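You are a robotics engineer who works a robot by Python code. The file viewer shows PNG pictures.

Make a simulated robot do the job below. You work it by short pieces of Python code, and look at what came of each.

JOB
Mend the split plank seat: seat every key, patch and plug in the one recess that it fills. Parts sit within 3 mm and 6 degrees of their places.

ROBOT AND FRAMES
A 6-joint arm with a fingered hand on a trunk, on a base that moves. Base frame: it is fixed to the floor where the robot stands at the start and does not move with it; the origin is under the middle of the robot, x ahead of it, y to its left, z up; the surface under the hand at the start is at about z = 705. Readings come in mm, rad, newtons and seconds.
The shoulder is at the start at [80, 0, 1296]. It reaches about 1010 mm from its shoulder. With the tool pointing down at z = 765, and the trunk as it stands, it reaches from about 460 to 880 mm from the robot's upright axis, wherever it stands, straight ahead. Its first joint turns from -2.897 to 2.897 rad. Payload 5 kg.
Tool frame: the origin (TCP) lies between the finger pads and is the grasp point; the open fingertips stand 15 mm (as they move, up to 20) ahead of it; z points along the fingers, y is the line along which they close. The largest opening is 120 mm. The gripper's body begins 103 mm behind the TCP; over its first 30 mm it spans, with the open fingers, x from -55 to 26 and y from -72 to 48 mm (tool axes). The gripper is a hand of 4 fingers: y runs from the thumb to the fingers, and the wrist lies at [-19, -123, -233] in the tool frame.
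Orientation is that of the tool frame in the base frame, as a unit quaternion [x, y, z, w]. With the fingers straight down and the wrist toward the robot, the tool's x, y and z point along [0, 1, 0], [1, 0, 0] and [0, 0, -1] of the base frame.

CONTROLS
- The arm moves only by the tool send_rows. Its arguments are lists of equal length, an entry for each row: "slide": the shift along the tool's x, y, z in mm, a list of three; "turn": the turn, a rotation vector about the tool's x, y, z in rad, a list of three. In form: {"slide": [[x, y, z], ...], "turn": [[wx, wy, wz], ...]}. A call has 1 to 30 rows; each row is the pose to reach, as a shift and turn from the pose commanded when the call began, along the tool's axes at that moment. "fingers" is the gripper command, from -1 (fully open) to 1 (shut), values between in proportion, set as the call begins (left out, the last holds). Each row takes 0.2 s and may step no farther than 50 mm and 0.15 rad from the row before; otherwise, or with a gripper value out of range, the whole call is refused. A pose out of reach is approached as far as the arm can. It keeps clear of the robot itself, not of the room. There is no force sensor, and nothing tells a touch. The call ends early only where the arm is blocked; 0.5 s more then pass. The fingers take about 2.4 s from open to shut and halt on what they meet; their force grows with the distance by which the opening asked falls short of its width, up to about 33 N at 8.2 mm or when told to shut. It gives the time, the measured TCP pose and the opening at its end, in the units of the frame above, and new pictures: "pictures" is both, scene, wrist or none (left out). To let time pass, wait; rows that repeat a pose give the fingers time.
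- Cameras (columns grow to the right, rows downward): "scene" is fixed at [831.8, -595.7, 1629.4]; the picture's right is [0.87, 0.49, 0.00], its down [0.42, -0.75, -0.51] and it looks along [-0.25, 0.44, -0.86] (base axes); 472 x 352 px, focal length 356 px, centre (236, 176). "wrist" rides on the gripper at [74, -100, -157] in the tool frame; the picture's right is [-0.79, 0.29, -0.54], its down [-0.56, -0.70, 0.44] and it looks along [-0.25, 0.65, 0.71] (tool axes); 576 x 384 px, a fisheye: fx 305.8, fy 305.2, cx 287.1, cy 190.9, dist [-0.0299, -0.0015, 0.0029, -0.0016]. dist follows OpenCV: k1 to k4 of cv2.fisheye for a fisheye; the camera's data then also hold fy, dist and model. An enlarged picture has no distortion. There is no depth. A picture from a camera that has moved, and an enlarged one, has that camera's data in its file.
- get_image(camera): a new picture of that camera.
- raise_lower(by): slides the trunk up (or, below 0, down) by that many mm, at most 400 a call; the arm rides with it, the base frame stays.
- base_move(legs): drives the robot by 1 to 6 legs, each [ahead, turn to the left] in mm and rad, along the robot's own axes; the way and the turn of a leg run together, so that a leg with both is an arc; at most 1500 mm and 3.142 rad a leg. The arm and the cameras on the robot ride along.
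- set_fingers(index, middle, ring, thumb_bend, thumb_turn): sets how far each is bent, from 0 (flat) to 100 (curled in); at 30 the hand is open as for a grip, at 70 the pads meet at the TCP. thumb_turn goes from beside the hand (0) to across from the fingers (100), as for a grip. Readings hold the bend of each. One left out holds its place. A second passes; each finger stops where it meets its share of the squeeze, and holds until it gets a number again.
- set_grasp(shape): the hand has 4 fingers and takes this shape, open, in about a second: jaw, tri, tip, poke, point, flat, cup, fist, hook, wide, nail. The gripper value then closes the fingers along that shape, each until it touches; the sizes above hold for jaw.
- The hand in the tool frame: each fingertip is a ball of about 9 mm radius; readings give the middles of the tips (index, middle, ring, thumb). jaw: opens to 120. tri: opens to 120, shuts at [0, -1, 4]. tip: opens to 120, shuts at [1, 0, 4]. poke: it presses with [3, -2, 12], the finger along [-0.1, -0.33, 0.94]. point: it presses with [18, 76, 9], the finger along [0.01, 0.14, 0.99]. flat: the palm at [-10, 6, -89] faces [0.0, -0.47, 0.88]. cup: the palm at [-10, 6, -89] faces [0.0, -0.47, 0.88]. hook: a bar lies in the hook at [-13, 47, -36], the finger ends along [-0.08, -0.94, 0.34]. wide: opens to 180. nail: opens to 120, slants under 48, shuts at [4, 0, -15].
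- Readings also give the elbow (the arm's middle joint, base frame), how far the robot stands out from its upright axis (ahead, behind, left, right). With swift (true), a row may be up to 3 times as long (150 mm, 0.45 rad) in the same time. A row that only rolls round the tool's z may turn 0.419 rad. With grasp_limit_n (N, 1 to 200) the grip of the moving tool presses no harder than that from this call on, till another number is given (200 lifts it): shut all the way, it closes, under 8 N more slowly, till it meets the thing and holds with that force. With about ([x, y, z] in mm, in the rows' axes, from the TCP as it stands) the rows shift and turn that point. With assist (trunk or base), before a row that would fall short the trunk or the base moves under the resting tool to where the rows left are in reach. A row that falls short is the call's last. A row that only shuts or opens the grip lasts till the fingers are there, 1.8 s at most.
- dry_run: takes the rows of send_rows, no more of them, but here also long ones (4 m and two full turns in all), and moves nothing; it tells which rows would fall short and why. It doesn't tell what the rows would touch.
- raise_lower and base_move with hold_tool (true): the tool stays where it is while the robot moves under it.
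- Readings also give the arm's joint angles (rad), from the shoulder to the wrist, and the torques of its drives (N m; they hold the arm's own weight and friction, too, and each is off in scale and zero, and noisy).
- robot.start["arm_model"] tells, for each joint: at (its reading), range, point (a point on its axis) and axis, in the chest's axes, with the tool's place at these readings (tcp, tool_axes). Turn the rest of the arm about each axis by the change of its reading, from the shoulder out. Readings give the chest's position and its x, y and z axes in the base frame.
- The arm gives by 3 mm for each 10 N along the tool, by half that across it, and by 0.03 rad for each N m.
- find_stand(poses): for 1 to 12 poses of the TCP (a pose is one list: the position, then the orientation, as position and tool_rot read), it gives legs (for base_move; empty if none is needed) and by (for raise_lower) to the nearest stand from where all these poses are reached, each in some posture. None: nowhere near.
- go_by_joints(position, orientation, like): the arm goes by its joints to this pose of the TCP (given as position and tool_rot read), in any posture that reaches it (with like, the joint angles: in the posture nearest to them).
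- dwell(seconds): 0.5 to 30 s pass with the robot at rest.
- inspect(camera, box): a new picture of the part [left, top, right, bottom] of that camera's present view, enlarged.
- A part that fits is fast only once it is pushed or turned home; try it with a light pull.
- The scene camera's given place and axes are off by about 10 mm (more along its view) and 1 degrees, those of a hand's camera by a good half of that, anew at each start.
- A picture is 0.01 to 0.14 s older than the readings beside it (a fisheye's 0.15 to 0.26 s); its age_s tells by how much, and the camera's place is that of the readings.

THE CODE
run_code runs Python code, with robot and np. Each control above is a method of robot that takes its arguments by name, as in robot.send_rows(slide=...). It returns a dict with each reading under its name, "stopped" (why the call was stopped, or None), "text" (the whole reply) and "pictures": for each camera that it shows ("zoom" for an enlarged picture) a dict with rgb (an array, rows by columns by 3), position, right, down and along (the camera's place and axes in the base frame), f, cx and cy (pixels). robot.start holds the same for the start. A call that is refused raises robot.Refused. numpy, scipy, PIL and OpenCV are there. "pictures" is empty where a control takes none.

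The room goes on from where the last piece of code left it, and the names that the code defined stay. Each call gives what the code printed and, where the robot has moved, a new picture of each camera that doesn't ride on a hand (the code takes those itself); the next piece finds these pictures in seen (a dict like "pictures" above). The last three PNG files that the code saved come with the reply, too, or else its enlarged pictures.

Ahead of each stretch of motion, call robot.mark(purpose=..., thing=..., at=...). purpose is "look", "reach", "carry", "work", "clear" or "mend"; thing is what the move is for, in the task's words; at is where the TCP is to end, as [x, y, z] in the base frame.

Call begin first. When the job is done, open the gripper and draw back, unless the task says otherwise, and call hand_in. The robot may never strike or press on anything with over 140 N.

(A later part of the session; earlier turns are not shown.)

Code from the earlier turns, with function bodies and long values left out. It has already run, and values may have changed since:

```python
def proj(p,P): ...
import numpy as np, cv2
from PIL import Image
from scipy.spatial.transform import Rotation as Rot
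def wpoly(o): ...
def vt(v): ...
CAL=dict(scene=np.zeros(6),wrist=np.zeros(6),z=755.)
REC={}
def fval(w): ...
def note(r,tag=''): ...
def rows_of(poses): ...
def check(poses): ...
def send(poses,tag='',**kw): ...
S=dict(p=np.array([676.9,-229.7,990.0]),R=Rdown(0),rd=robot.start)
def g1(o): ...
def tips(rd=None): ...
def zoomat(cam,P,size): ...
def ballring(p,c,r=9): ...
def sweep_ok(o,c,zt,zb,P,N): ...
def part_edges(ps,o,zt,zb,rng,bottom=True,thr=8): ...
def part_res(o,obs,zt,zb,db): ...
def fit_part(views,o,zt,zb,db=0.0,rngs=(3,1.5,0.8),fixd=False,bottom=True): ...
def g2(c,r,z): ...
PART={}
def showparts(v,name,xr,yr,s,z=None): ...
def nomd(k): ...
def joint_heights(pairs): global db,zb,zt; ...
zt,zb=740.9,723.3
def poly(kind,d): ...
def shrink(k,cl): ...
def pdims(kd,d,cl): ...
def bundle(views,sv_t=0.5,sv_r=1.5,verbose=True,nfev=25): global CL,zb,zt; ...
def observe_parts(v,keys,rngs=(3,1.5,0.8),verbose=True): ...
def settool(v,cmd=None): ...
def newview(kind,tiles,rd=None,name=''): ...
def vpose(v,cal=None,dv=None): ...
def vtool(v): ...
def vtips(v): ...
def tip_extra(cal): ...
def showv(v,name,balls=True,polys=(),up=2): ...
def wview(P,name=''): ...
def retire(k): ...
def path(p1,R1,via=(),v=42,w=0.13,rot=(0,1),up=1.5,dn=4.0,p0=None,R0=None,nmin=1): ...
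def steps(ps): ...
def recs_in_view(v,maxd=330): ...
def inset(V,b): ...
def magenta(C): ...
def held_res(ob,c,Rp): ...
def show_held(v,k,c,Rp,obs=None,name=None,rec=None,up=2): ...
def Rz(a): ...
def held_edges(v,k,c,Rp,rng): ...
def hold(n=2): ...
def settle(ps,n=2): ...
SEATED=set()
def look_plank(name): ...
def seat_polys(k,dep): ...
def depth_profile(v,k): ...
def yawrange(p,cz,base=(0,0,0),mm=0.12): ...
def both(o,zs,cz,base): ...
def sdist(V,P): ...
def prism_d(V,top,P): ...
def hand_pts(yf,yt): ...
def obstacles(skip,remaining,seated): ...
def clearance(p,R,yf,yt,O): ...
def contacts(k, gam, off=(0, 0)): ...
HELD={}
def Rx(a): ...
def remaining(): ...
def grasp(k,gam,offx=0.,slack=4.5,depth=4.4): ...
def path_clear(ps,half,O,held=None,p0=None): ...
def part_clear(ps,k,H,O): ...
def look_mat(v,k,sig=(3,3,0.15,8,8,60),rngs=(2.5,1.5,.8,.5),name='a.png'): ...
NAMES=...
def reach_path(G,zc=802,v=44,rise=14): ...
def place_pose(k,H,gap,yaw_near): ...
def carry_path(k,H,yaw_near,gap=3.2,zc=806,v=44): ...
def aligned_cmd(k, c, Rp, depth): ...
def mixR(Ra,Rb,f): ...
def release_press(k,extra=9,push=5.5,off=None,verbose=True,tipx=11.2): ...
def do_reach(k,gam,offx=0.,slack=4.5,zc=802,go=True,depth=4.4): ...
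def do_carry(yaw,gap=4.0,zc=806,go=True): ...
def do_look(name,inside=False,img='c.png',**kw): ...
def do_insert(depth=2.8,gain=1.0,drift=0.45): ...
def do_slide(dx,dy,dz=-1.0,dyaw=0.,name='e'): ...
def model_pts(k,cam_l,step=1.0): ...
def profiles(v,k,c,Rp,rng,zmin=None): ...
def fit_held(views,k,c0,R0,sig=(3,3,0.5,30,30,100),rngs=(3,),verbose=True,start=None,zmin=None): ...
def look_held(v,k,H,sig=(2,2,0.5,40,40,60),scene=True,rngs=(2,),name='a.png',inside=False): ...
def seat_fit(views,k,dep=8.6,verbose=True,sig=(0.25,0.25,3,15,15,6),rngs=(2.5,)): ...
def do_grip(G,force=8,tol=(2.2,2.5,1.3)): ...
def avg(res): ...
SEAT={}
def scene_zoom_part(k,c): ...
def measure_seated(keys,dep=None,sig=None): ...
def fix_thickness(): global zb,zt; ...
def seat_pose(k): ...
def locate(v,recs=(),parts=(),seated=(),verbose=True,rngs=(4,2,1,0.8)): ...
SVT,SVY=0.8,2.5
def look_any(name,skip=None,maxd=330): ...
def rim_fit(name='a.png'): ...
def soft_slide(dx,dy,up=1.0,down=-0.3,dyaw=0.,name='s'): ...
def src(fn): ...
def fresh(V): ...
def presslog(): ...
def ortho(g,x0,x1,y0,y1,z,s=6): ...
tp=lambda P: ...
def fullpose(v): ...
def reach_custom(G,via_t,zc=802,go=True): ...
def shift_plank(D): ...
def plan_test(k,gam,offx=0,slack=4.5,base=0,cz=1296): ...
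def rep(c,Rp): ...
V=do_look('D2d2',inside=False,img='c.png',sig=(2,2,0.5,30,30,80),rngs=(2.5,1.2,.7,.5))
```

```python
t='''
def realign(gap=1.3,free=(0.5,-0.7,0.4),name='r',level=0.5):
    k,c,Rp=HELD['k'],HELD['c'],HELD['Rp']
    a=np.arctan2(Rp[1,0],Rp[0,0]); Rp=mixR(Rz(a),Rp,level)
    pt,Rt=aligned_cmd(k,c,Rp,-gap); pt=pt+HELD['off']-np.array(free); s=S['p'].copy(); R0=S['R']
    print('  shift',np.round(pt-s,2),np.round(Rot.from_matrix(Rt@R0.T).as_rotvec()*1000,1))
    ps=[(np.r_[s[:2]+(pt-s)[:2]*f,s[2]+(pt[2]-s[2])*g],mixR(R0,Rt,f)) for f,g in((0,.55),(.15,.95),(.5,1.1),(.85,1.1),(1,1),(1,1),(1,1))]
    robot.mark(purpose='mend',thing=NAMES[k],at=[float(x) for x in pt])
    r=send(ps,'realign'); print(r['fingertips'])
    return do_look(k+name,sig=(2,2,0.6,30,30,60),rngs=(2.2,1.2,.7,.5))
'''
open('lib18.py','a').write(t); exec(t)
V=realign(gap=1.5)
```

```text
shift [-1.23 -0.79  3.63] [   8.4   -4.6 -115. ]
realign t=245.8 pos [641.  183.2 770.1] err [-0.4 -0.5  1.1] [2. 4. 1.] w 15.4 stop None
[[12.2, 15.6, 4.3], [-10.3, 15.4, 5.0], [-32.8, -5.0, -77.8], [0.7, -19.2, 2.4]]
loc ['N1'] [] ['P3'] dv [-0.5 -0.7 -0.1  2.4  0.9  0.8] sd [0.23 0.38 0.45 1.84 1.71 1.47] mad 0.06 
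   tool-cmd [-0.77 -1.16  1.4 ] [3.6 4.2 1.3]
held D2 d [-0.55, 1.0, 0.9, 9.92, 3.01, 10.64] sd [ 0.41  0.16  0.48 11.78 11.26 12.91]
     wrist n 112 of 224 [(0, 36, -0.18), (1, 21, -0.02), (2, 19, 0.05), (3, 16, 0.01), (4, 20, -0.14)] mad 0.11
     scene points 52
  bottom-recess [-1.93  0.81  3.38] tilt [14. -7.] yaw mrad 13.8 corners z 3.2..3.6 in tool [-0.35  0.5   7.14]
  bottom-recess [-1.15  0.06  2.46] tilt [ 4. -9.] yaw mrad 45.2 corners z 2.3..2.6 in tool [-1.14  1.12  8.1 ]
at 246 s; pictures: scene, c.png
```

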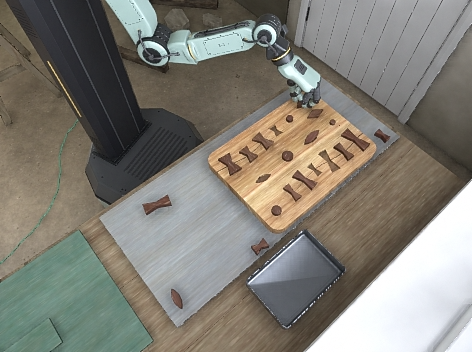

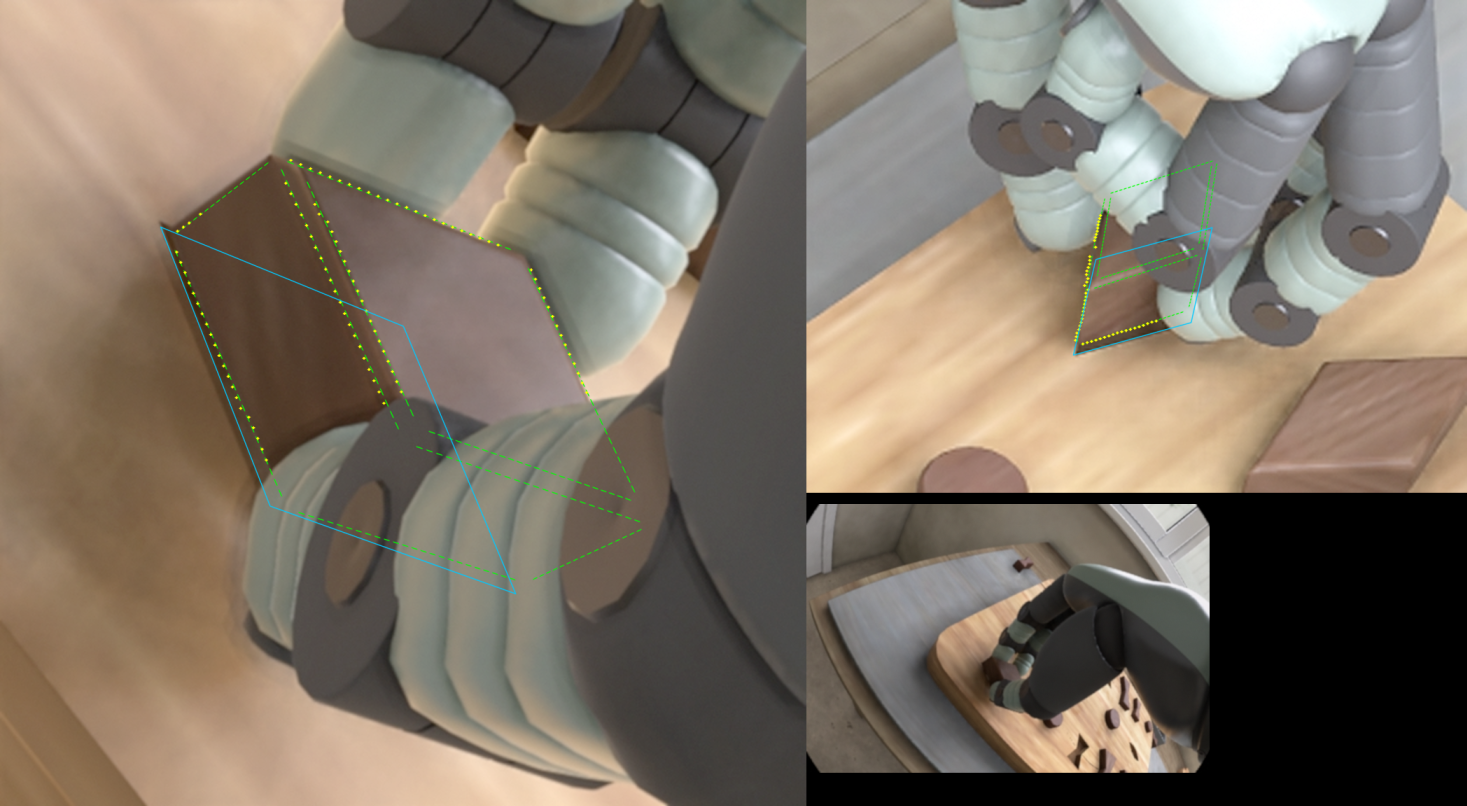

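```python
ZW,ZS=S['Z']; k='D2'; o=REC[k]
def raw(Z,P,scale,gain=1.0,gam=0.75,box=None):
    g=vt(Z)[0]; im=np.clip((g['rgb']/255.*gain)**gam*255,0,255).astype(np.uint8); im=cv2.resize(im,None,fx=scale,fy=scale,interpolation=cv2.INTER_CUBIC)
    for Q,col in P:
        uv=(proj(g,Q)+0.5)*scale-0.5
        for u in uv: cv2.circle(im,(int(round(u[0]*8)),int(round(u[1]*8))),16,col,-1,cv2.LINE_AA,3)
    return im,g
Rc=np.c_[wpoly(o),np.full(4,CAL['z'])]
a,gw=raw(ZW,[(Rc,(0,200,255))],3,1.3); b,gs=raw(ZS,[(Rc,(0,200,255))],5,1.2)
print(proj(gw,Rc)*3,proj(gs,Rc)*5)
Image.fromarray(a[200:1300,200:1400]).save('a.png'); Image.fromarray(b[500:1400,700:1700]).save('b.png')
```

```text
[[ 342.87833513  485.07257004]
 [ 577.26794419 1083.0448697 ]
 [1103.62295466 1270.99506637]
 [ 862.94658828  697.64397299]] [[1446.91811008  810.54465393]
 [1031.18575552  924.17319699]
 [ 951.01023664 1265.81075576]
 [1371.68715096 1149.630693  ]]
at 246 s; pictures: a.png, b.png
```

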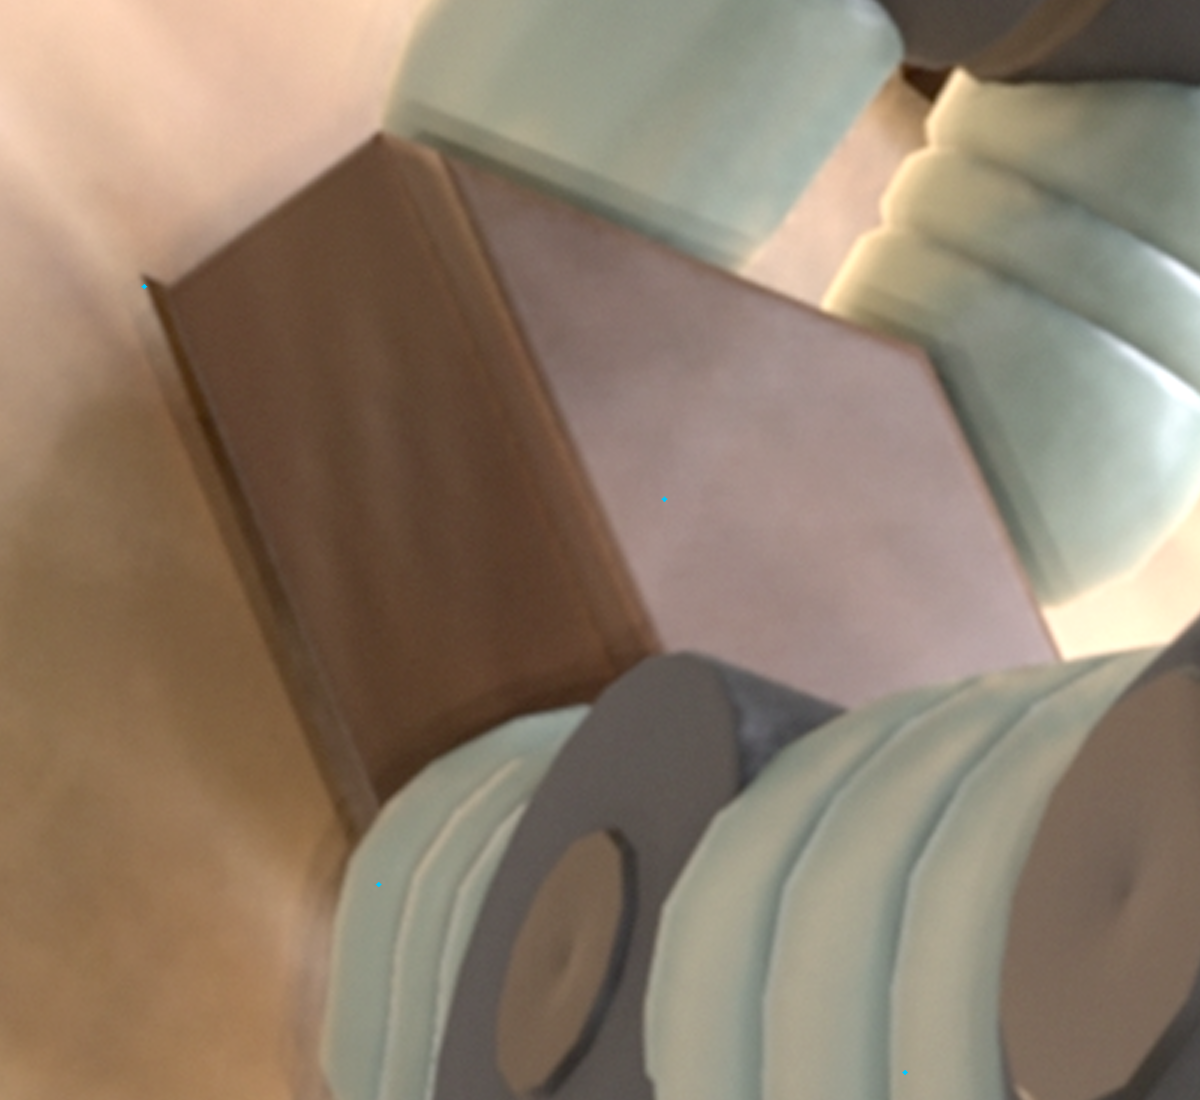

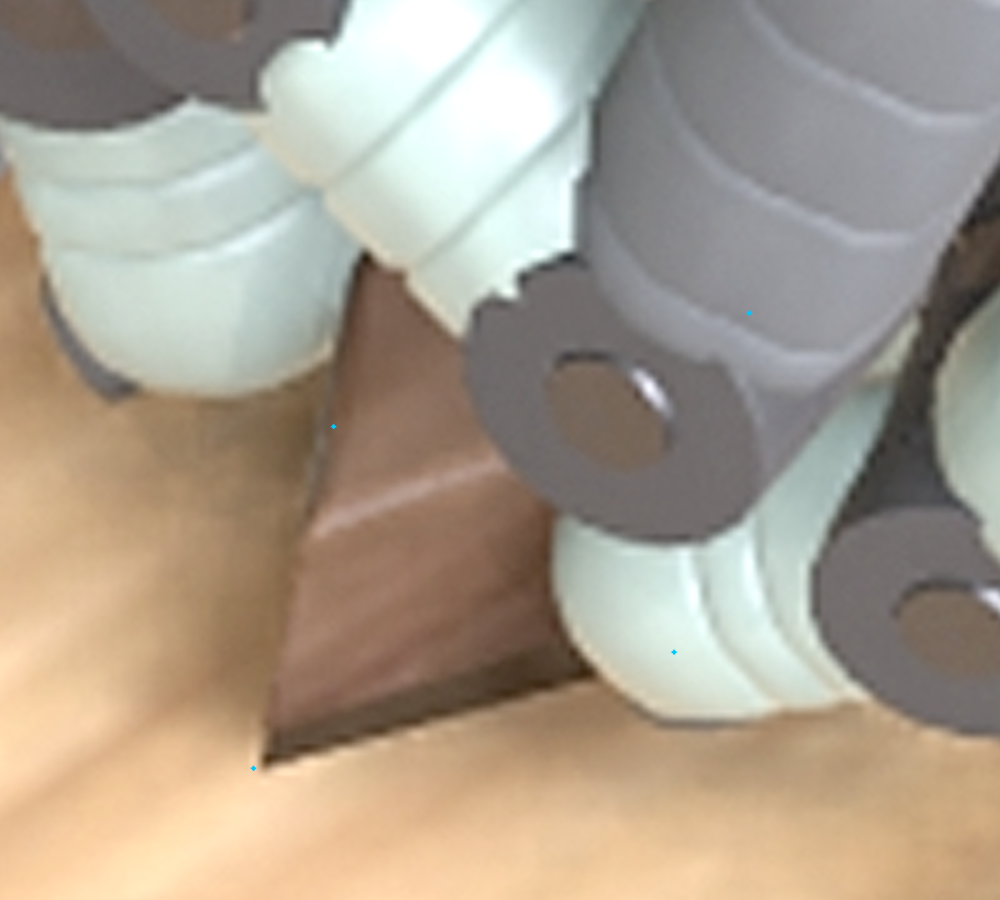

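```python
old={k:SEAT[k][0].copy() for k in SEAT}; sv=dict(SEAT)
measure_seated(['P2','D1','P1','L1','F1','F5','N4','P4'])
for k in ['P2','D1','P1','L1','F1','F5','N4','P4']: print(k,np.round(SEAT[k][0]-old[k],2)[:2],end='; ')
SEAT.update(sv)
def ray(g,u,v): 
    d=g['along']+g['right']*(u-g['cx'])/g['f']+g['down']*(v-g['cy'])/g['f']; return d
def onz(g,u,v,z): d=ray(g,u,v); return g['position']+d*(z-g['position'][2])/d[2]
px=lambda u,v,s,ox,oy:((u+ox+0.5)/s-0.5,(v+oy+0.5)/s-0.5)
rw=onz(gw,*px(141,273,3,200,200),CAL['z']); rs=onz(gs,*px(260,772,5,700,500),CAL['z'])
print('\nrecess tips seen - map',np.round(rw-Rc[0],2),np.round(rs-Rc[2],2))
for h in(1.8,2.1,2.4,2.7,3.0):
    a=onz(gw,*px(169,289,3,200,200),CAL['z']+h); b=onz(gs,*px(268,735,5,700,500),CAL['z']+h)
    print(h,'tipW-rec',np.round(a-rw,2)[:2],'tipS-rec',np.round(b-rs,2)[:2],'mid',np.round((a-rw+b-rs)/2,2)[:2],'len diff %.2f'%(np.linalg.norm((a-b)[:2])-np.linalg.norm(rw-rs)),'yaw %.0f'%((np.arctan2(*(a-b)[1::-1])-np.arctan2(*(rw-rs)[1::-1]))*1000))
print(PART['D2']['d'],REC['D2']['d'])
```

```text
P2 [-0.1   0.67  0.01] yaw 0.0 n 38 of 38
D1 [0.36 0.82 0.01] yaw -9.2 n 78 of 78
P1 [0.36 0.25 0.  ] yaw -0.0 n 38 of 38
L1 [0.02 0.64 0.01] yaw -18.4 n 79 of 79
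F1 [-0.27  0.41  0.  ] yaw 0.5 n 125 of 125
F5 [-0.08  0.35  0.  ] yaw -0.2 n 103 of 103
N4 [-0.4   0.87  0.01] yaw -1.0 n 113 of 115
P4 [-0.22  0.27  0.  ] yaw -0.0 n 38 of 38
P2 [0.04 0.  ]; D1 [ 0.03 -0.06]; P1 [0.01 0.02]; L1 [0.02 0.06]; F1 [ 0.04 -0.  ]; F5 [0.   0.03]; N4 [0.   0.05]; P4 [-0.01  0.04]; 
recess tips seen - map [0.48 0.37 0.  ] [ 0.49 -0.09  0.  ]
1.8 tipW-rec [-1.17 -0.93] tipS-rec [-0.36  1.28] mid [-0.77  0.18] len diff -2.34 yaw 6
2.1 tipW-rec [-1.39 -0.85] tipS-rec [-0.29  1.03] mid [-0.84  0.09] len diff -2.08 yaw 14
2.4 tipW-rec [-1.61 -0.76] tipS-rec [-0.23  0.78] mid [-0.92  0.01] len diff -1.81 yaw 21
2.7 tipW-rec [-1.84 -0.68] tipS-rec [-0.16  0.52] mid [-1.   -0.08] len diff -1.54 yaw 29
3.0 tipW-rec [-2.06 -0.59] tipS-rec [-0.09  0.27] mid [-1.07 -0.16] len diff -1.26 yaw 36
[np.float64(46.45836861389835), np.float64(24.751306464365225)] [np.float64(48.07471445745537), np.float64(25.61243595556123)]
at 246 s; pictures: 2299_zoom.png, 2300_zoom.png, 2301_zoom.png
```

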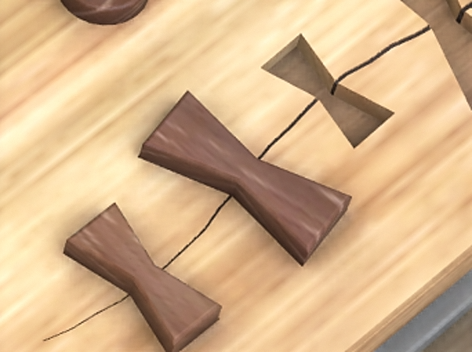

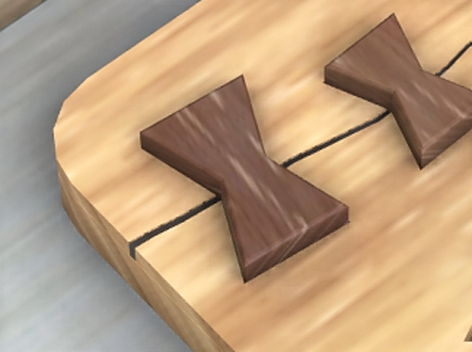

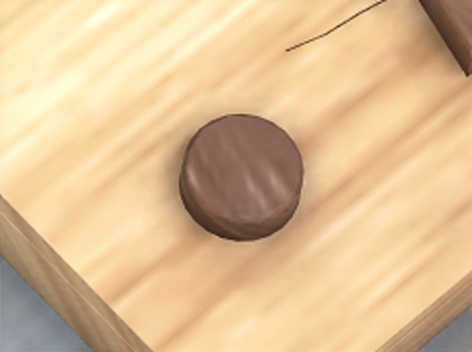

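```python
s=S['p'].copy(); R0=S['R']; Rt=Rz(-0.022)@R0; d=np.array([0.7,0.05])
ps=[(np.r_[s[:2]+d*f,s[2]+z],mixR(R0,Rt,f)) for f,z in((.5,-.3),(.9,-.8),(1,-1.4),(1,-2.0),(1,-2.7),(1,-3.3),(1,-3.7),(1,-3.7),(1,-3.7))]
robot.mark(purpose='carry',thing=NAMES['D2'],at=[float(x) for x in ps[-1][0]])
r=send(ps,'insert'); print(r['fingertips'])
V=do_look('D2e',inside=True,img='a.png',sig=(2,2,0.4,40,40,60),rngs=(2.2,1.2,.7,.5))
```

```text
insert t=247.8 pos [642.8 184.1 765.5] err [0.7 0.4 0.2] [-1.  3.  5.] w 15.2 stop None
[[12.2, 15.6, 4.3], [-12.1, 16.4, 4.1], [-32.8, -5.0, -77.8], [0.7, -19.2, 2.4]]
loc ['N1'] [] ['P3'] dv [ 0.2 -0.4  0.7  1.2  0.   1.7] sd [0.22 0.39 0.45 1.86 1.7  1.48] mad 0.07 
   tool-cmd [ 0.21 -1.25  1.64] [0.9 2.8 6.8]
held D2 d [-0.25, 0.71, 0.2, 5.43, 9.11, -28.03] sd [ 0.34  0.16  0.39  9.54 12.55 10.02]
     wrist n 91 of 175 [(0, 33, 0.02), (2, 21, 0.12), (3, 16, -0.03), (4, 21, -0.07)] mad 0.06
     scene points 16
  bottom-recess [ 0.06  0.86 -0.61] tilt [ 14. -11.] yaw mrad -5.6 corners z -0.8..-0.4 in tool [-0.26  0.77  7.69]
  bottom-recess [-0.2   0.89 -0.3 ] tilt [13. -8.] yaw mrad -11.3 corners z -0.5..-0.1 in tool [-0.2   0.53  7.36]
at 248 s; pictures: scene, a.png
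```

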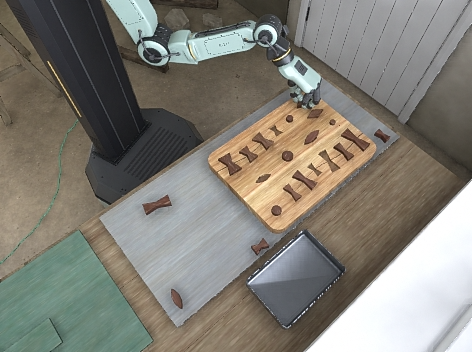

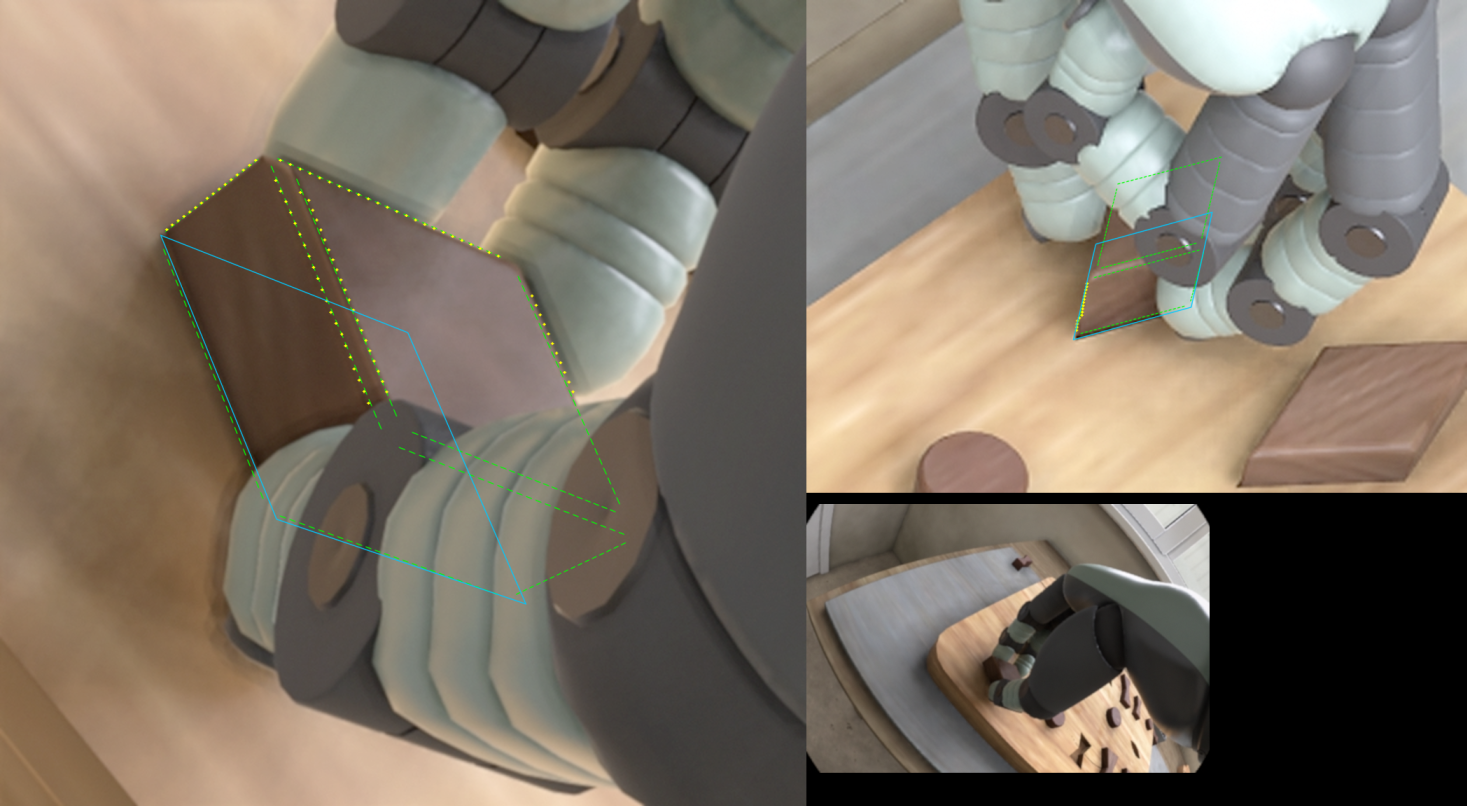

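```python
s=S['p'].copy()
r=send([(s+[0.1,-0.1,-0.9],S['R']),(s+[0.15,-0.15,-1.4],S['R'])],'ease')
REC['D2']['x']+=0.3; REC['D2']['y']+=0.1
V=release_press('D2',extra=12,dz0=-0.2)
```

```text
ease t=248.5 pos [642.7 183.4 766.3] err [ 0.4 -0.2  2.4] [1. 5. 6.] w 15.7 stop None
[ 0.2  0.3  5.2 12.1 11.7 11.2  3.6  4.5  3.   2.   0. ] {'margin': np.float64(0.58), 'err': np.float64(0.0), 'elbow': 905, 'dq': np.float64(0.06), 'q': array([-0.34,  0.21,  0.  ,  1.77, -0.19, -1.39,  0.3 ])}
press t=252.0 pos [621.2 171.4 775.2] err [-0.1  0.2  5.2] [  4. -18.  -5.] w 28.1 stop None
[[10.9, 21.1, 3.0], [-11.1, 22.7, 4.2], [-33.1, -8.2, -66.2], [0.7, -23.9, 4.8]]
loc ['N1'] [] ['N2', 'P3'] dv [ 0.6 -1.3 -0.3  4.6  1.3  2.2] sd [0.22 0.34 0.44 1.88 1.74 1.42] mad 0.45 
   tool-cmd [ 1.52 -0.92  5.27] [  9.6 -15.8  -2.5]
held D2 d [-0.16, -0.08, 0.82, 13.81, -3.09, -3.16] sd [0.21 0.12 0.28 6.3  8.42 4.94]
     wrist n 136 of 159 [(0, 28, 0.01), (2, 46, -0.11), (3, 15, -0.25), (4, 47, 0.05)] mad 0.11
  seat D2 bottom below rim 7.78 tilt [ -3. -14.]
at 252 s; pictures: scene, a.png
```

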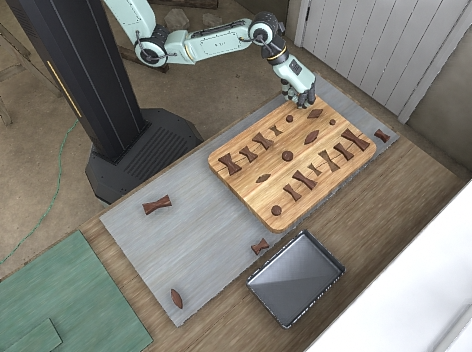

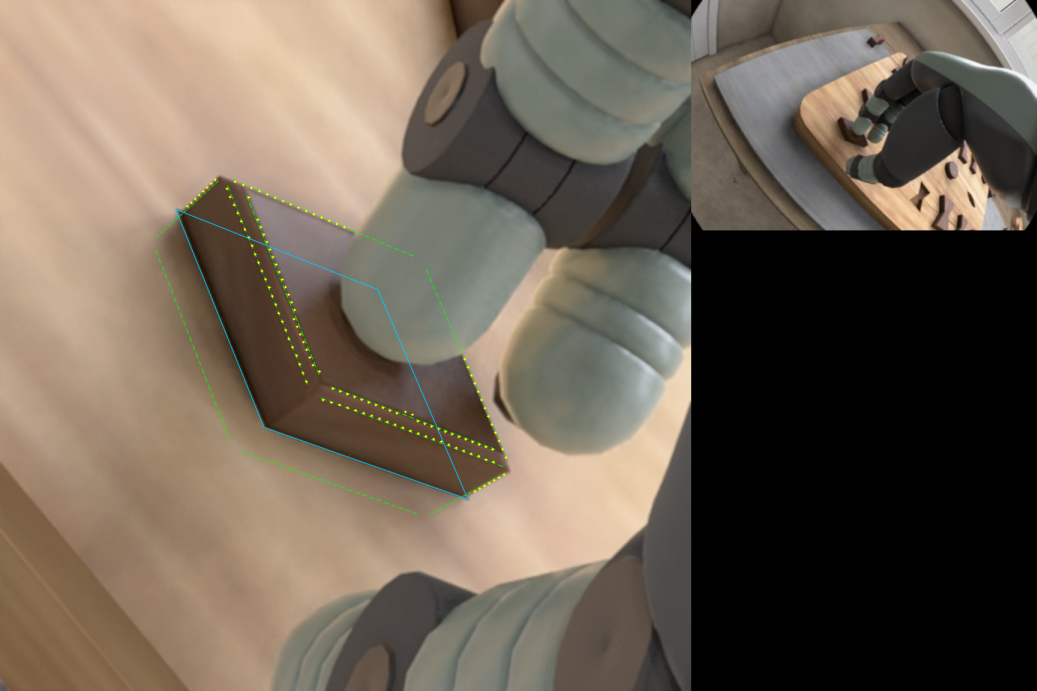

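```python
OFFS=np.array([-0.3,-0.8,0.4]); print(PART['F3'])
G=grasp('F3',-180); ps=reach_path(G,800); print(len(ps),check(ps),G['w'])
sl,tn=rows_of(ps); print(robot.dry_run(slide=sl,turn=tn)['text'])
for n in(14,18,20,22,24,len(ps)): print(n,check(ps[:n]))
```

```text
{'kind': 'key', 'x': np.float64(435.3812527199396), 'y': np.float64(-338.06382996998815), 'a': np.float64(0.9331737983967091), 'd': [np.float64(75.63722830070819), np.float64(30.58072793208203), np.float64(13.338724181867748)]}
25 {'margin': np.float64(0.0), 'err': np.float64(13.0), 'elbow': 892, 'dq': np.float64(0.08), 'q': array([ 0.5 ,  0.24,  0.  ,  1.61, -0.69, -1.88,  1.5 ])} 84.6
would fall short: row 18, 19 (row 18: joint 5 at its end (1 is at the shoulder); short by 33.0 mm and 0.14 rad; another posture of the arm reaches the last pose; with assist the robot looks for a place from which the rows are in reach)
fingertips at the last pose, as now bent (base frame): [[432.0, -362.0, 735.0], [413.0, -351.0, 735.0], [414.0, -312.0, 804.0], [450.0, -319.0, 734.0]]
14 {'margin': np.float64(0.08), 'err': np.float64(0.0), 'elbow': 892, 'dq': np.float64(0.08), 'q': array([ 0.09,  0.13,  0.  ,  1.98, -0.7 , -1.93,  1.13])}
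18 {'margin': np.float64(0.0), 'err': np.float64(11.6), 'elbow': 892, 'dq': np.float64(0.08), 'q': array([ 0.35,  0.23,  0.  ,  1.83, -0.75, -2.01,  1.35])}
20 {'margin': np.float64(0.0), 'err': np.float64(13.0), 'elbow': 892, 'dq': np.float64(0.08), 'q': array([ 0.5 ,  0.28,  0.  ,  1.74, -0.73, -2.  ,  1.39])}
22 {'margin': np.float64(0.0), 'err': np.float64(13.0), 'elbow': 892, 'dq': np.float64(0.08), 'q': array([ 0.5 ,  0.25,  0.  ,  1.65, -0.7 , -1.91,  1.47])}
24 {'margin': np.float64(0.0), 'err': np.float64(13.0), 'elbow': 892, 'dq': np.float64(0.08), 'q': array([ 0.5 ,  0.24,  0.  ,  1.62, -0.69, -1.88,  1.5 ])}
25 {'margin': np.float64(0.0), 'err': np.float64(13.0), 'elbow': 892, 'dq': np.float64(0.08), 'q': array([ 0.5 ,  0.24,  0.  ,  1.61, -0.69, -1.88,  1.5 ])}
at 252 s; pictures: scene
```

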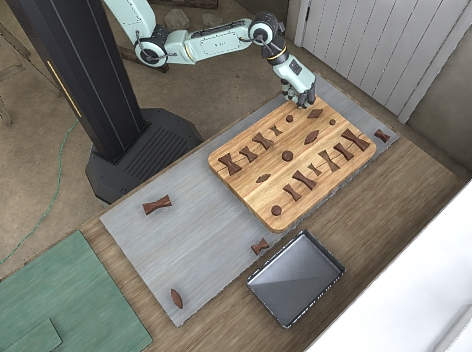

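```python
G=do_reach('F3',-90,go=False)
o=PART['F3']; H=(G['R'].T@(np.array([o['x'],o['y'],(zt+zb)/2])-G['p']),G['R'].T@Rz(o['a']))
ok=True
for ex in(0,5):
    pp,Rr=place_pose('F3',H,-3,np.radians(59)); Rr=Rz(np.radians(ex))@Rr
    pr=np.array([REC['F3']['x'],REC['F3']['y'],770])-Rr@np.array([11.2,23,4.6])*[1,1,0]
    ps=[(np.r_[S['p'][:2],802],S['R']),(np.r_[G['p'][:2],806],G['R']),(G['p'],G['R']),(np.r_[G['p'][:2],806],G['R']),(np.r_[pp[:2],812],Rr),(pp,Rr),(pp+[0,0,15],Rr),(pr,Rr)]
    sl,tn=rows_of(ps); t=robot.dry_run(slide=sl,turn=tn)['text']; print(t[:200]); ok&=t.startswith('every row')
if ok: G=do_reach('F3',-90)
```

```text
F3 yaw -37 w 25 21 {'margin': np.float64(0.37), 'err': np.float64(0.0), 'elbow': 887, 'dq': np.float64(0.11), 'q': array([ 0.86, -0.02,  0.  ,  1.93,  0.15, -1.23, -0.22])} clear (24.6, 'sP2', 2)
every row is in reach
fingertips at the last pose, as now bent (base frame): [[804.0, 23.0, 767.0], [824.0, 13.0, 767.0], [825.0, -27.0, 836.0], [790.0, -21.0, 765.0]]
would fall short: row 6, 8 (row 6: the arm is stretched; short by 11.0 mm and 0.0 rad; the last pose is in reach with the trunk moved by -50.0 mm; with assist the robot looks for a place from which th
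at 252 s; pictures: scene
```

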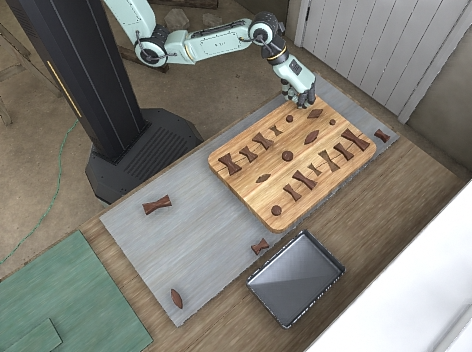

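```python
G=grasp('F4',0); print(G['p'],G['w'],PART['F4'])
tgt=np.r_[G['p'][0]-100,G['p'][1]+1,800]; s=S['p']
ps=settle(path(tgt,G['R'],via=[np.r_[s[:2],803],np.r_[(s[:2]+tgt[:2])/2,806]],v=44,w=0.135,rot=(0.05,0.9),up=2,dn=4),1)
O=obstacles('F4',remaining(),SEATED); print(len(ps),check(ps),min(clearance(p,R,G['half'],-G['half'],O)+(i,) for i,(p,R) in enumerate(ps) if i>=1))
sl,tn=rows_of(ps); t=robot.dry_run(slide=sl,turn=tn)['text']; print(t[:100]); assert t.startswith('every row')
robot.mark(purpose='reach',thing=NAMES['F4'],at=[float(x) for x in G['p']])
r0=send(ps,'reach0',fingers=fval(G['w'])); assert not r0['stopped']
print({k:v for k,v in r0.items() if 'robot' in k or 'chest' in k or 'stands' in k})
r=robot.base_move(legs=[[100,0]]); print(r['text'])
```

```text
[916.47654608 210.21296543 738.20066592] 52.5 {'kind': 'key', 'x': np.float64(915.8563725216807), 'y': np.float64(210.41051987150558), 'a': np.float64(-0.3083843771078675), 'd': [np.float64(43.65311912003509), np.float64(20.58976538972579), np.float64(8.953578351672277)]}
9 {'margin': np.float64(0.56), 'err': np.float64(0.0), 'elbow': 907, 'dq': np.float64(0.2), 'q': array([-0.36,  0.76,  0.  ,  0.93, -0.43, -1.17,  0.74])} (25.8, 'sD1', 1)
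every row is in reach
fingertips at the last pose, as now bent (base frame): [[840.0, 215.0, 797.0],
reach0 t=254.0 pos [815.4 209.8 800.9] err [-1.1 -1.4  0.9] [-3.  2.  5.] w 52.4 stop None
{'robot x, y, heading': [-1.0, 0.9, 0.002], 'stands out': [890.0, 296.0, 338.0, 338.0], 'chest position': [0.5, -0.3, 1295.6], 'chest axes': [[1.0, 0.0, 0.0], [0.0, 1.0, -0.0001], [0.0, 0.0001, 1.0]]}
clock: 255.8
position: [916.5, 210.9, 801.9]
tool_rot: [0.806, 0.592, 0.007, 0.01]
width: 52.4
shape: tri
bend: [52.0, 53.0, 95.0, 53.0, 100.0]
fingertips: [[10.6, 36.4, 5.3], [-11.1, 35.5, 4.0], [-33.1, -8.2, -66.2], [-0.2, -36.4, 4.1]]
joint angles: [-0.363, 0.759, 0.0, 0.937, -0.431, -1.175, 0.728]
joint torques: [0.58, 30.2, 1.53, 8.62, -0.86, 1.21, -0.18]
elbow: [470.4, 111.1, 1028.3]
trunk travel left (down, up): [-575.0, 265.0]
robot x, y, heading: [98.3, 2.1, -0.001]
stands out: [889.0, 296.0, 338.0, 338.0]
chest position: [99.8, -1.0, 1295.7]
chest axes: [[1.0, 0.0002, 0.0006], [-0.0002, 1.0, -0.0001], [-0.0006, 0.0001, 1.0]]
at 256 s; pictures: scene
```

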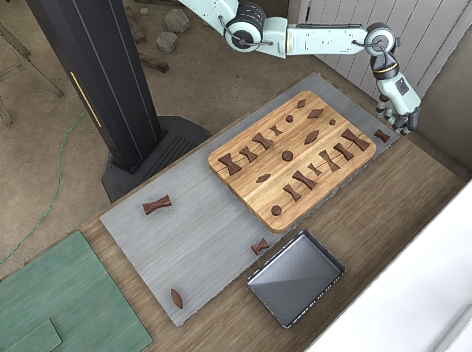

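```python
S['p']=S['p']+[99.8,0,0]; note(r,'base'); print(SVT,SVY)
svt,svy=SVT,SVY; SVT,SVY=2.5,5
V=look_any('F4h',None); SVT,SVY=svt,svy
c,Rp,H=look_mat(V,'F4',name='a.png')
```

```text
base t=255.8 pos [916.5 210.9 801.9] err [ 0.2 -0.3  1.9] [-0.  2.  5.] w 52.4 stop None
0.8 2.5
loc [] ['F4'] [] dv [ 0.   0.7 -0.1  0.  -0.2 -1.5] sd [0.36 0.43 0.78 2.49 2.48 4.66] mad 0.14 
   tool-cmd [ 0.07 -0.04  2.62] [-1.   0.3  2.7]
held F4 d [0.72, -0.06, 0.08, 11.26, -9.13, 2.97] sd [0.09 0.08 0.15 4.38 5.02 3.32]
     wrist n 228 of 264 [(0, 58, -0.06), (1, 58, -0.04), (2, 58, 0.09), (3, 22, -0.22), (4, 32, -0.01)] mad 0.08
  in tool [-0.64 -1.46 73.86] tilt [ -9. -11.]
at 256 s; pictures: a.png
```

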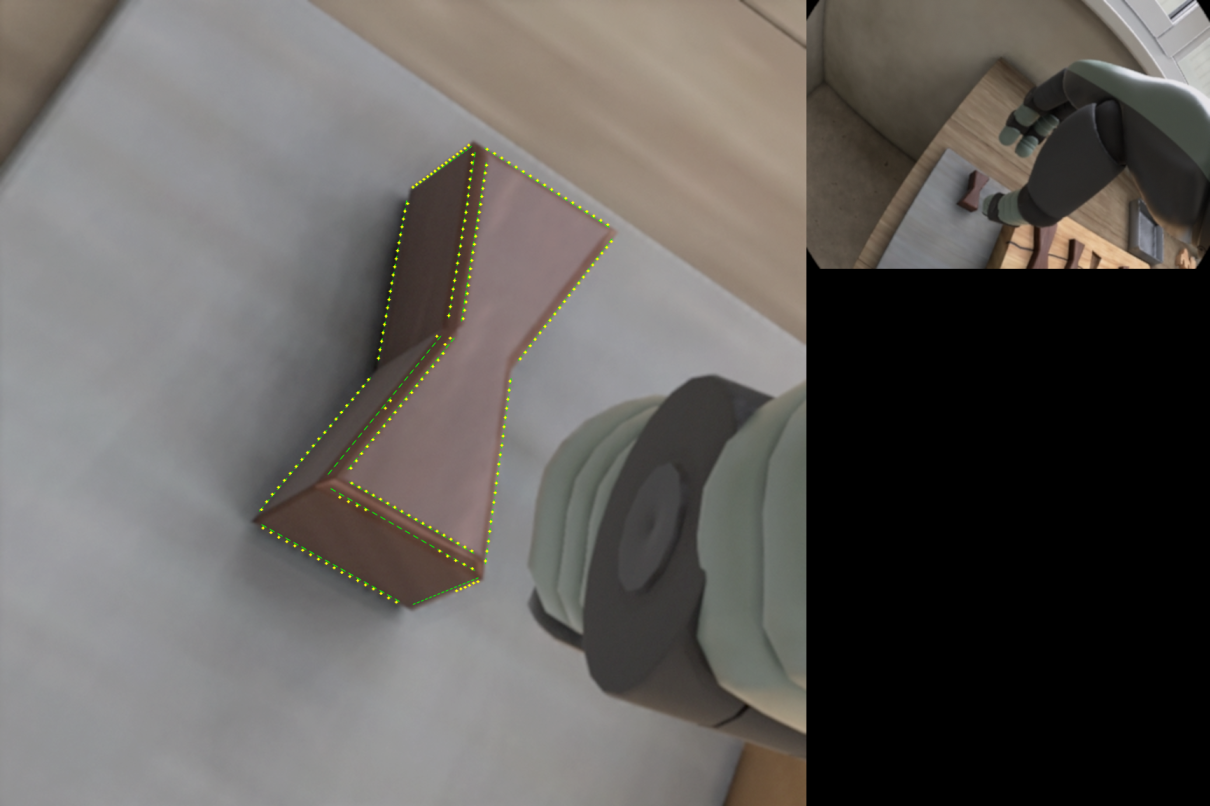

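```python
OFFS=np.array([0.0,-0.6,0.8]); k='F4'
G=grasp('F4',0); ps=settle(path(G['p']-OFFS,G['R'],v=30,up=1.5,dn=5),1); print(len(ps),check(ps))
r=send(ps,'reach'); assert not r['stopped']
V=look_any(k+'a',k); c,Rp,H=look_mat(V,k); G['V']=V; G['H']=H
o=PART[k]; G['want']=G['R'].T@(np.array([o['x'],o['y'],(zt+zb)/2])-G['p']); G['err']=H[0]-G['want']; print('  off by (tool axes)',np.round(G['err'],2))
```

```text
7 {'margin': np.float64(0.66), 'err': np.float64(0.0), 'elbow': 1028, 'dq': np.float64(0.07), 'q': array([-0.37,  0.79,  0.  ,  0.69, -0.49, -0.98,  0.84])}
reach t=257.3 pos [915.6 209.2 736.9] err [-0.9 -1.6 -0.5] [-1.  3.  3.] w 52.4 stop None
no landmarks
held F4 d [-0.61, -0.77, 0.02, -0.77, -1.08, -4.05] sd [0.11 0.1  0.14 4.27 4.24 3.04]
     wrist n 217 of 264 [(0, 54, 0.0), (1, 47, -0.01), (2, 53, 0.03), (3, 16, 0.05), (4, 47, -0.14)] mad 0.05
  in tool [-0.49 -1.01  8.98] tilt [-1.  1.]
  off by (tool axes) [-0.49 -0.11 -0.54]
at 257 s; pictures: scene, a.png
```

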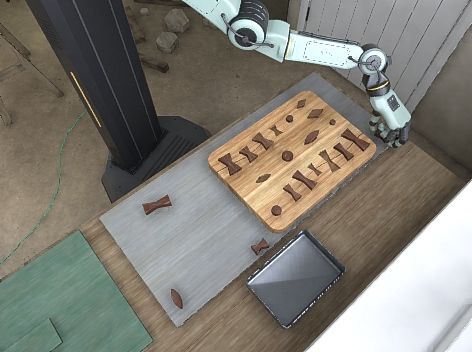

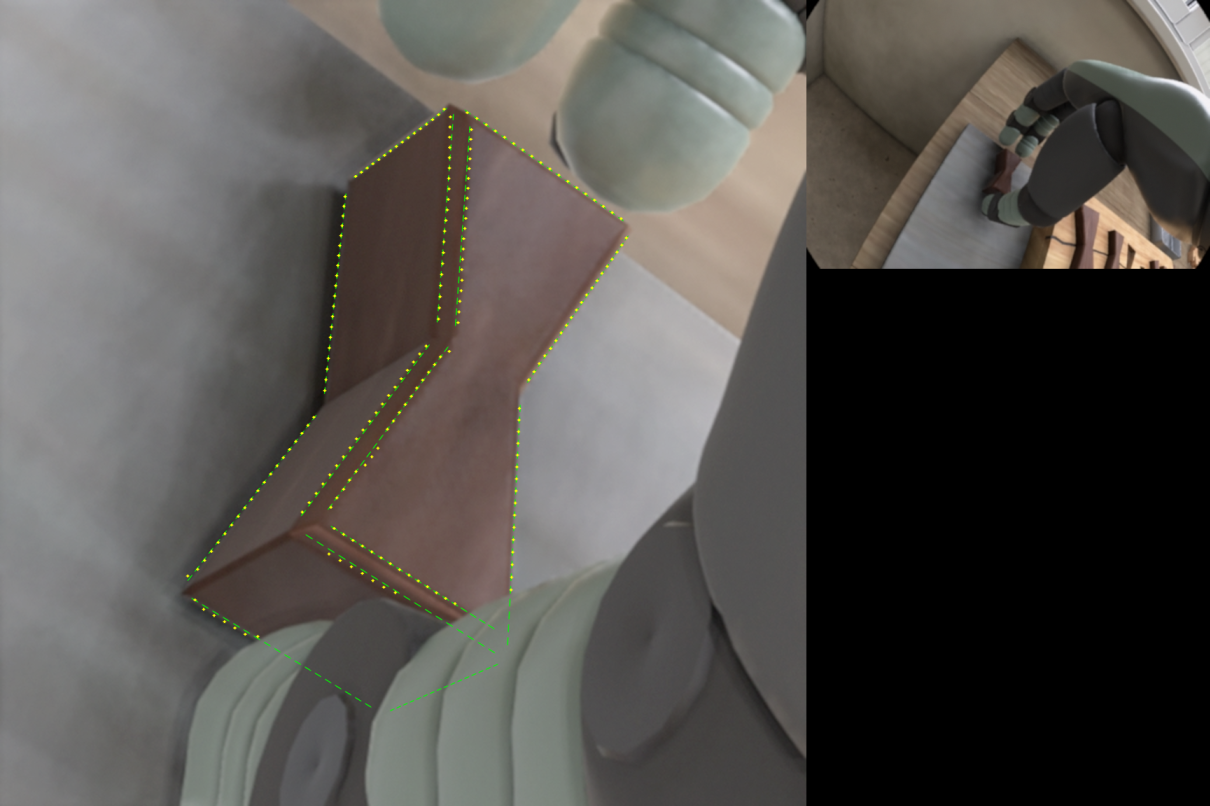

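```python
H=do_grip(G,force=7,tol=(1.2,2.5,1.3))
measure_seated(['D2','F6'])
```

```text
grip t=258.8 pos [915.7 209.2 736.9] err [-0.8 -1.6 -0.5] [-1.  3.  3.] w 39.9 stop None
[[11.9, 29.2, 4.8], [-11.2, 28.4, 4.2], [-32.9, -7.7, -72.9], [-0.5, -30.0, 4.0]]
no landmarks
held F4 d [1.19, -0.61, 0.07, 9.69, 4.28, -13.24] sd [0.16 0.16 0.23 4.88 6.32 3.64]
     wrist n 182 of 264 [(0, 52, 0.01), (1, 43, -0.02), (2, 40, 0.07), (3, 14, -0.03), (4, 33, -0.01)] mad 0.05
  in tool [0.13 0.6  8.93] tilt [  4. -10.]
D2 [0.29 0.7  0.01] yaw -11.3 n 35 of 38
F6 [-0.4   0.36  0.  ] yaw -5.9 n 79 of 82
at 259 s; pictures: scene, b.png
```

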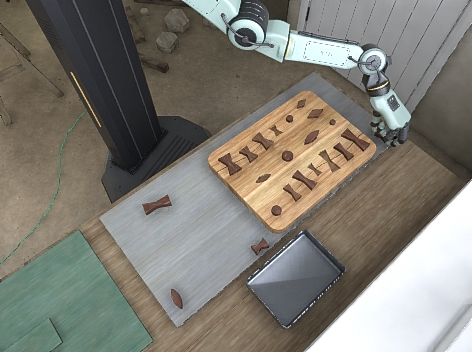

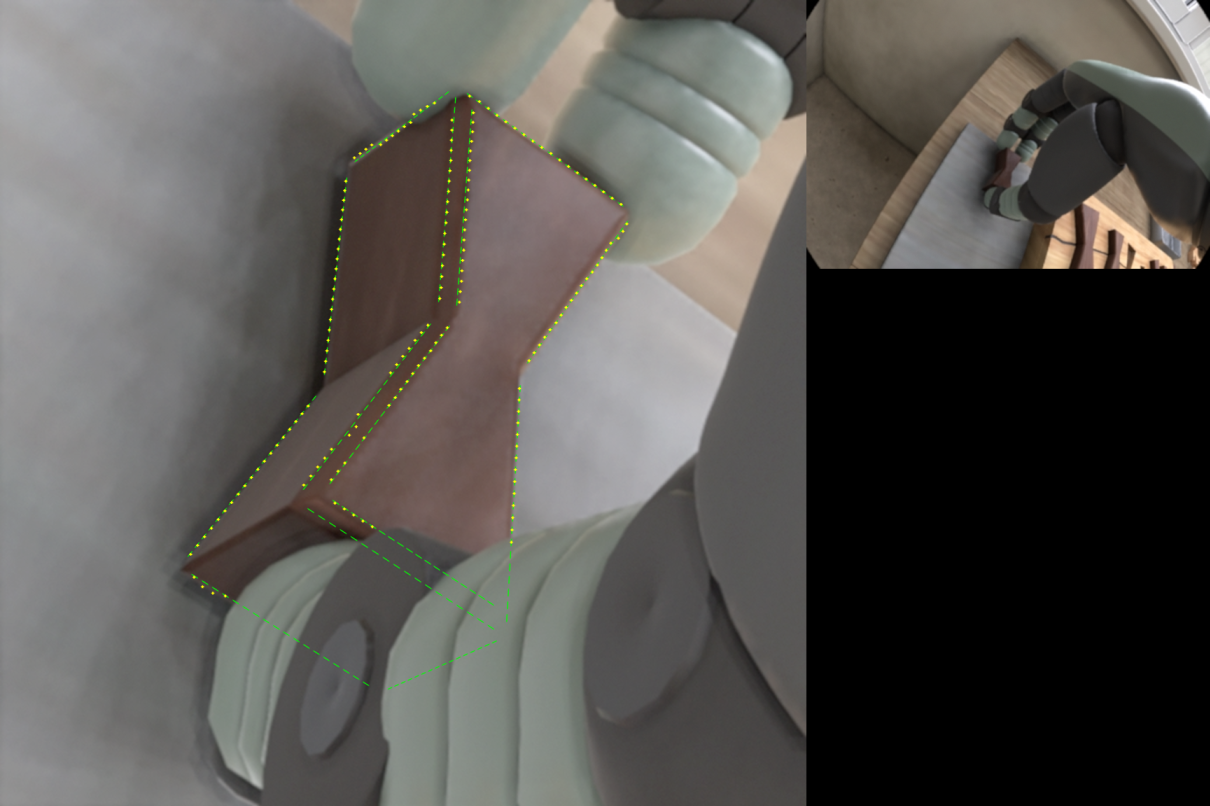

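```python
OFFS=np.array([0.0,-0.3,0.6])
V=do_carry(-18,gap=4.3,zc=806)
```

```text
F4 carry 16 yaw -18 {'margin': np.float64(0.62), 'err': np.float64(0.0), 'elbow': 912, 'dq': np.float64(0.21), 'q': array([ 0.  ,  0.26,  0.  ,  1.69, -0.2 , -1.3 ,  0.29])} hand (8.8, 'plank', 13) part (18.0, 'plank')
carry t=262.2 pos [780.5 -24.5 774.7] err [ 1.3 -0.8  2.2] [-0.  1.  5.] w 39.9 stop None
[[11.9, 29.2, 4.8], [-11.2, 28.4, 4.2], [-33.0, -4.1, -77.2], [-0.5, -30.0, 4.0]]
loc ['F3'] [] ['F2', 'L1', 'F1', 'P4'] dv [-0.2 -0.   0.2  1.3 -1.5  1.4] sd [0.1  0.06 0.14 1.09 1.73 0.73] mad 0.17 
   tool-cmd [ 0.38 -0.91  2.51] [ 0.5 -0.4  4.6]
held F4 d [-0.53, 0.18, 0.16, -3.81, -5.27, -1.04] sd [0.23 0.25 0.37 5.12 6.7  3.49]
     wrist n 190 of 264 [(0, 50, -0.01), (1, 44, 0.01), (2, 44, 0.06), (3, 14, -0.05), (4, 38, -0.09)] mad 0.06
     scene points 29
  bottom-recess [-0.08 -0.48  6.37] tilt [-6.  5.] yaw mrad 1.8 corners z 6.2..6.6 in tool [0.14 0.04 8.76]
  bottom-recess [-0.6  -0.05  6.95] tilt [-12.   6.] yaw mrad 5.1 corners z 6.6..7.3 in tool [ 0.4  -0.61  8.15]
at 262 s; pictures: scene, c.png
```

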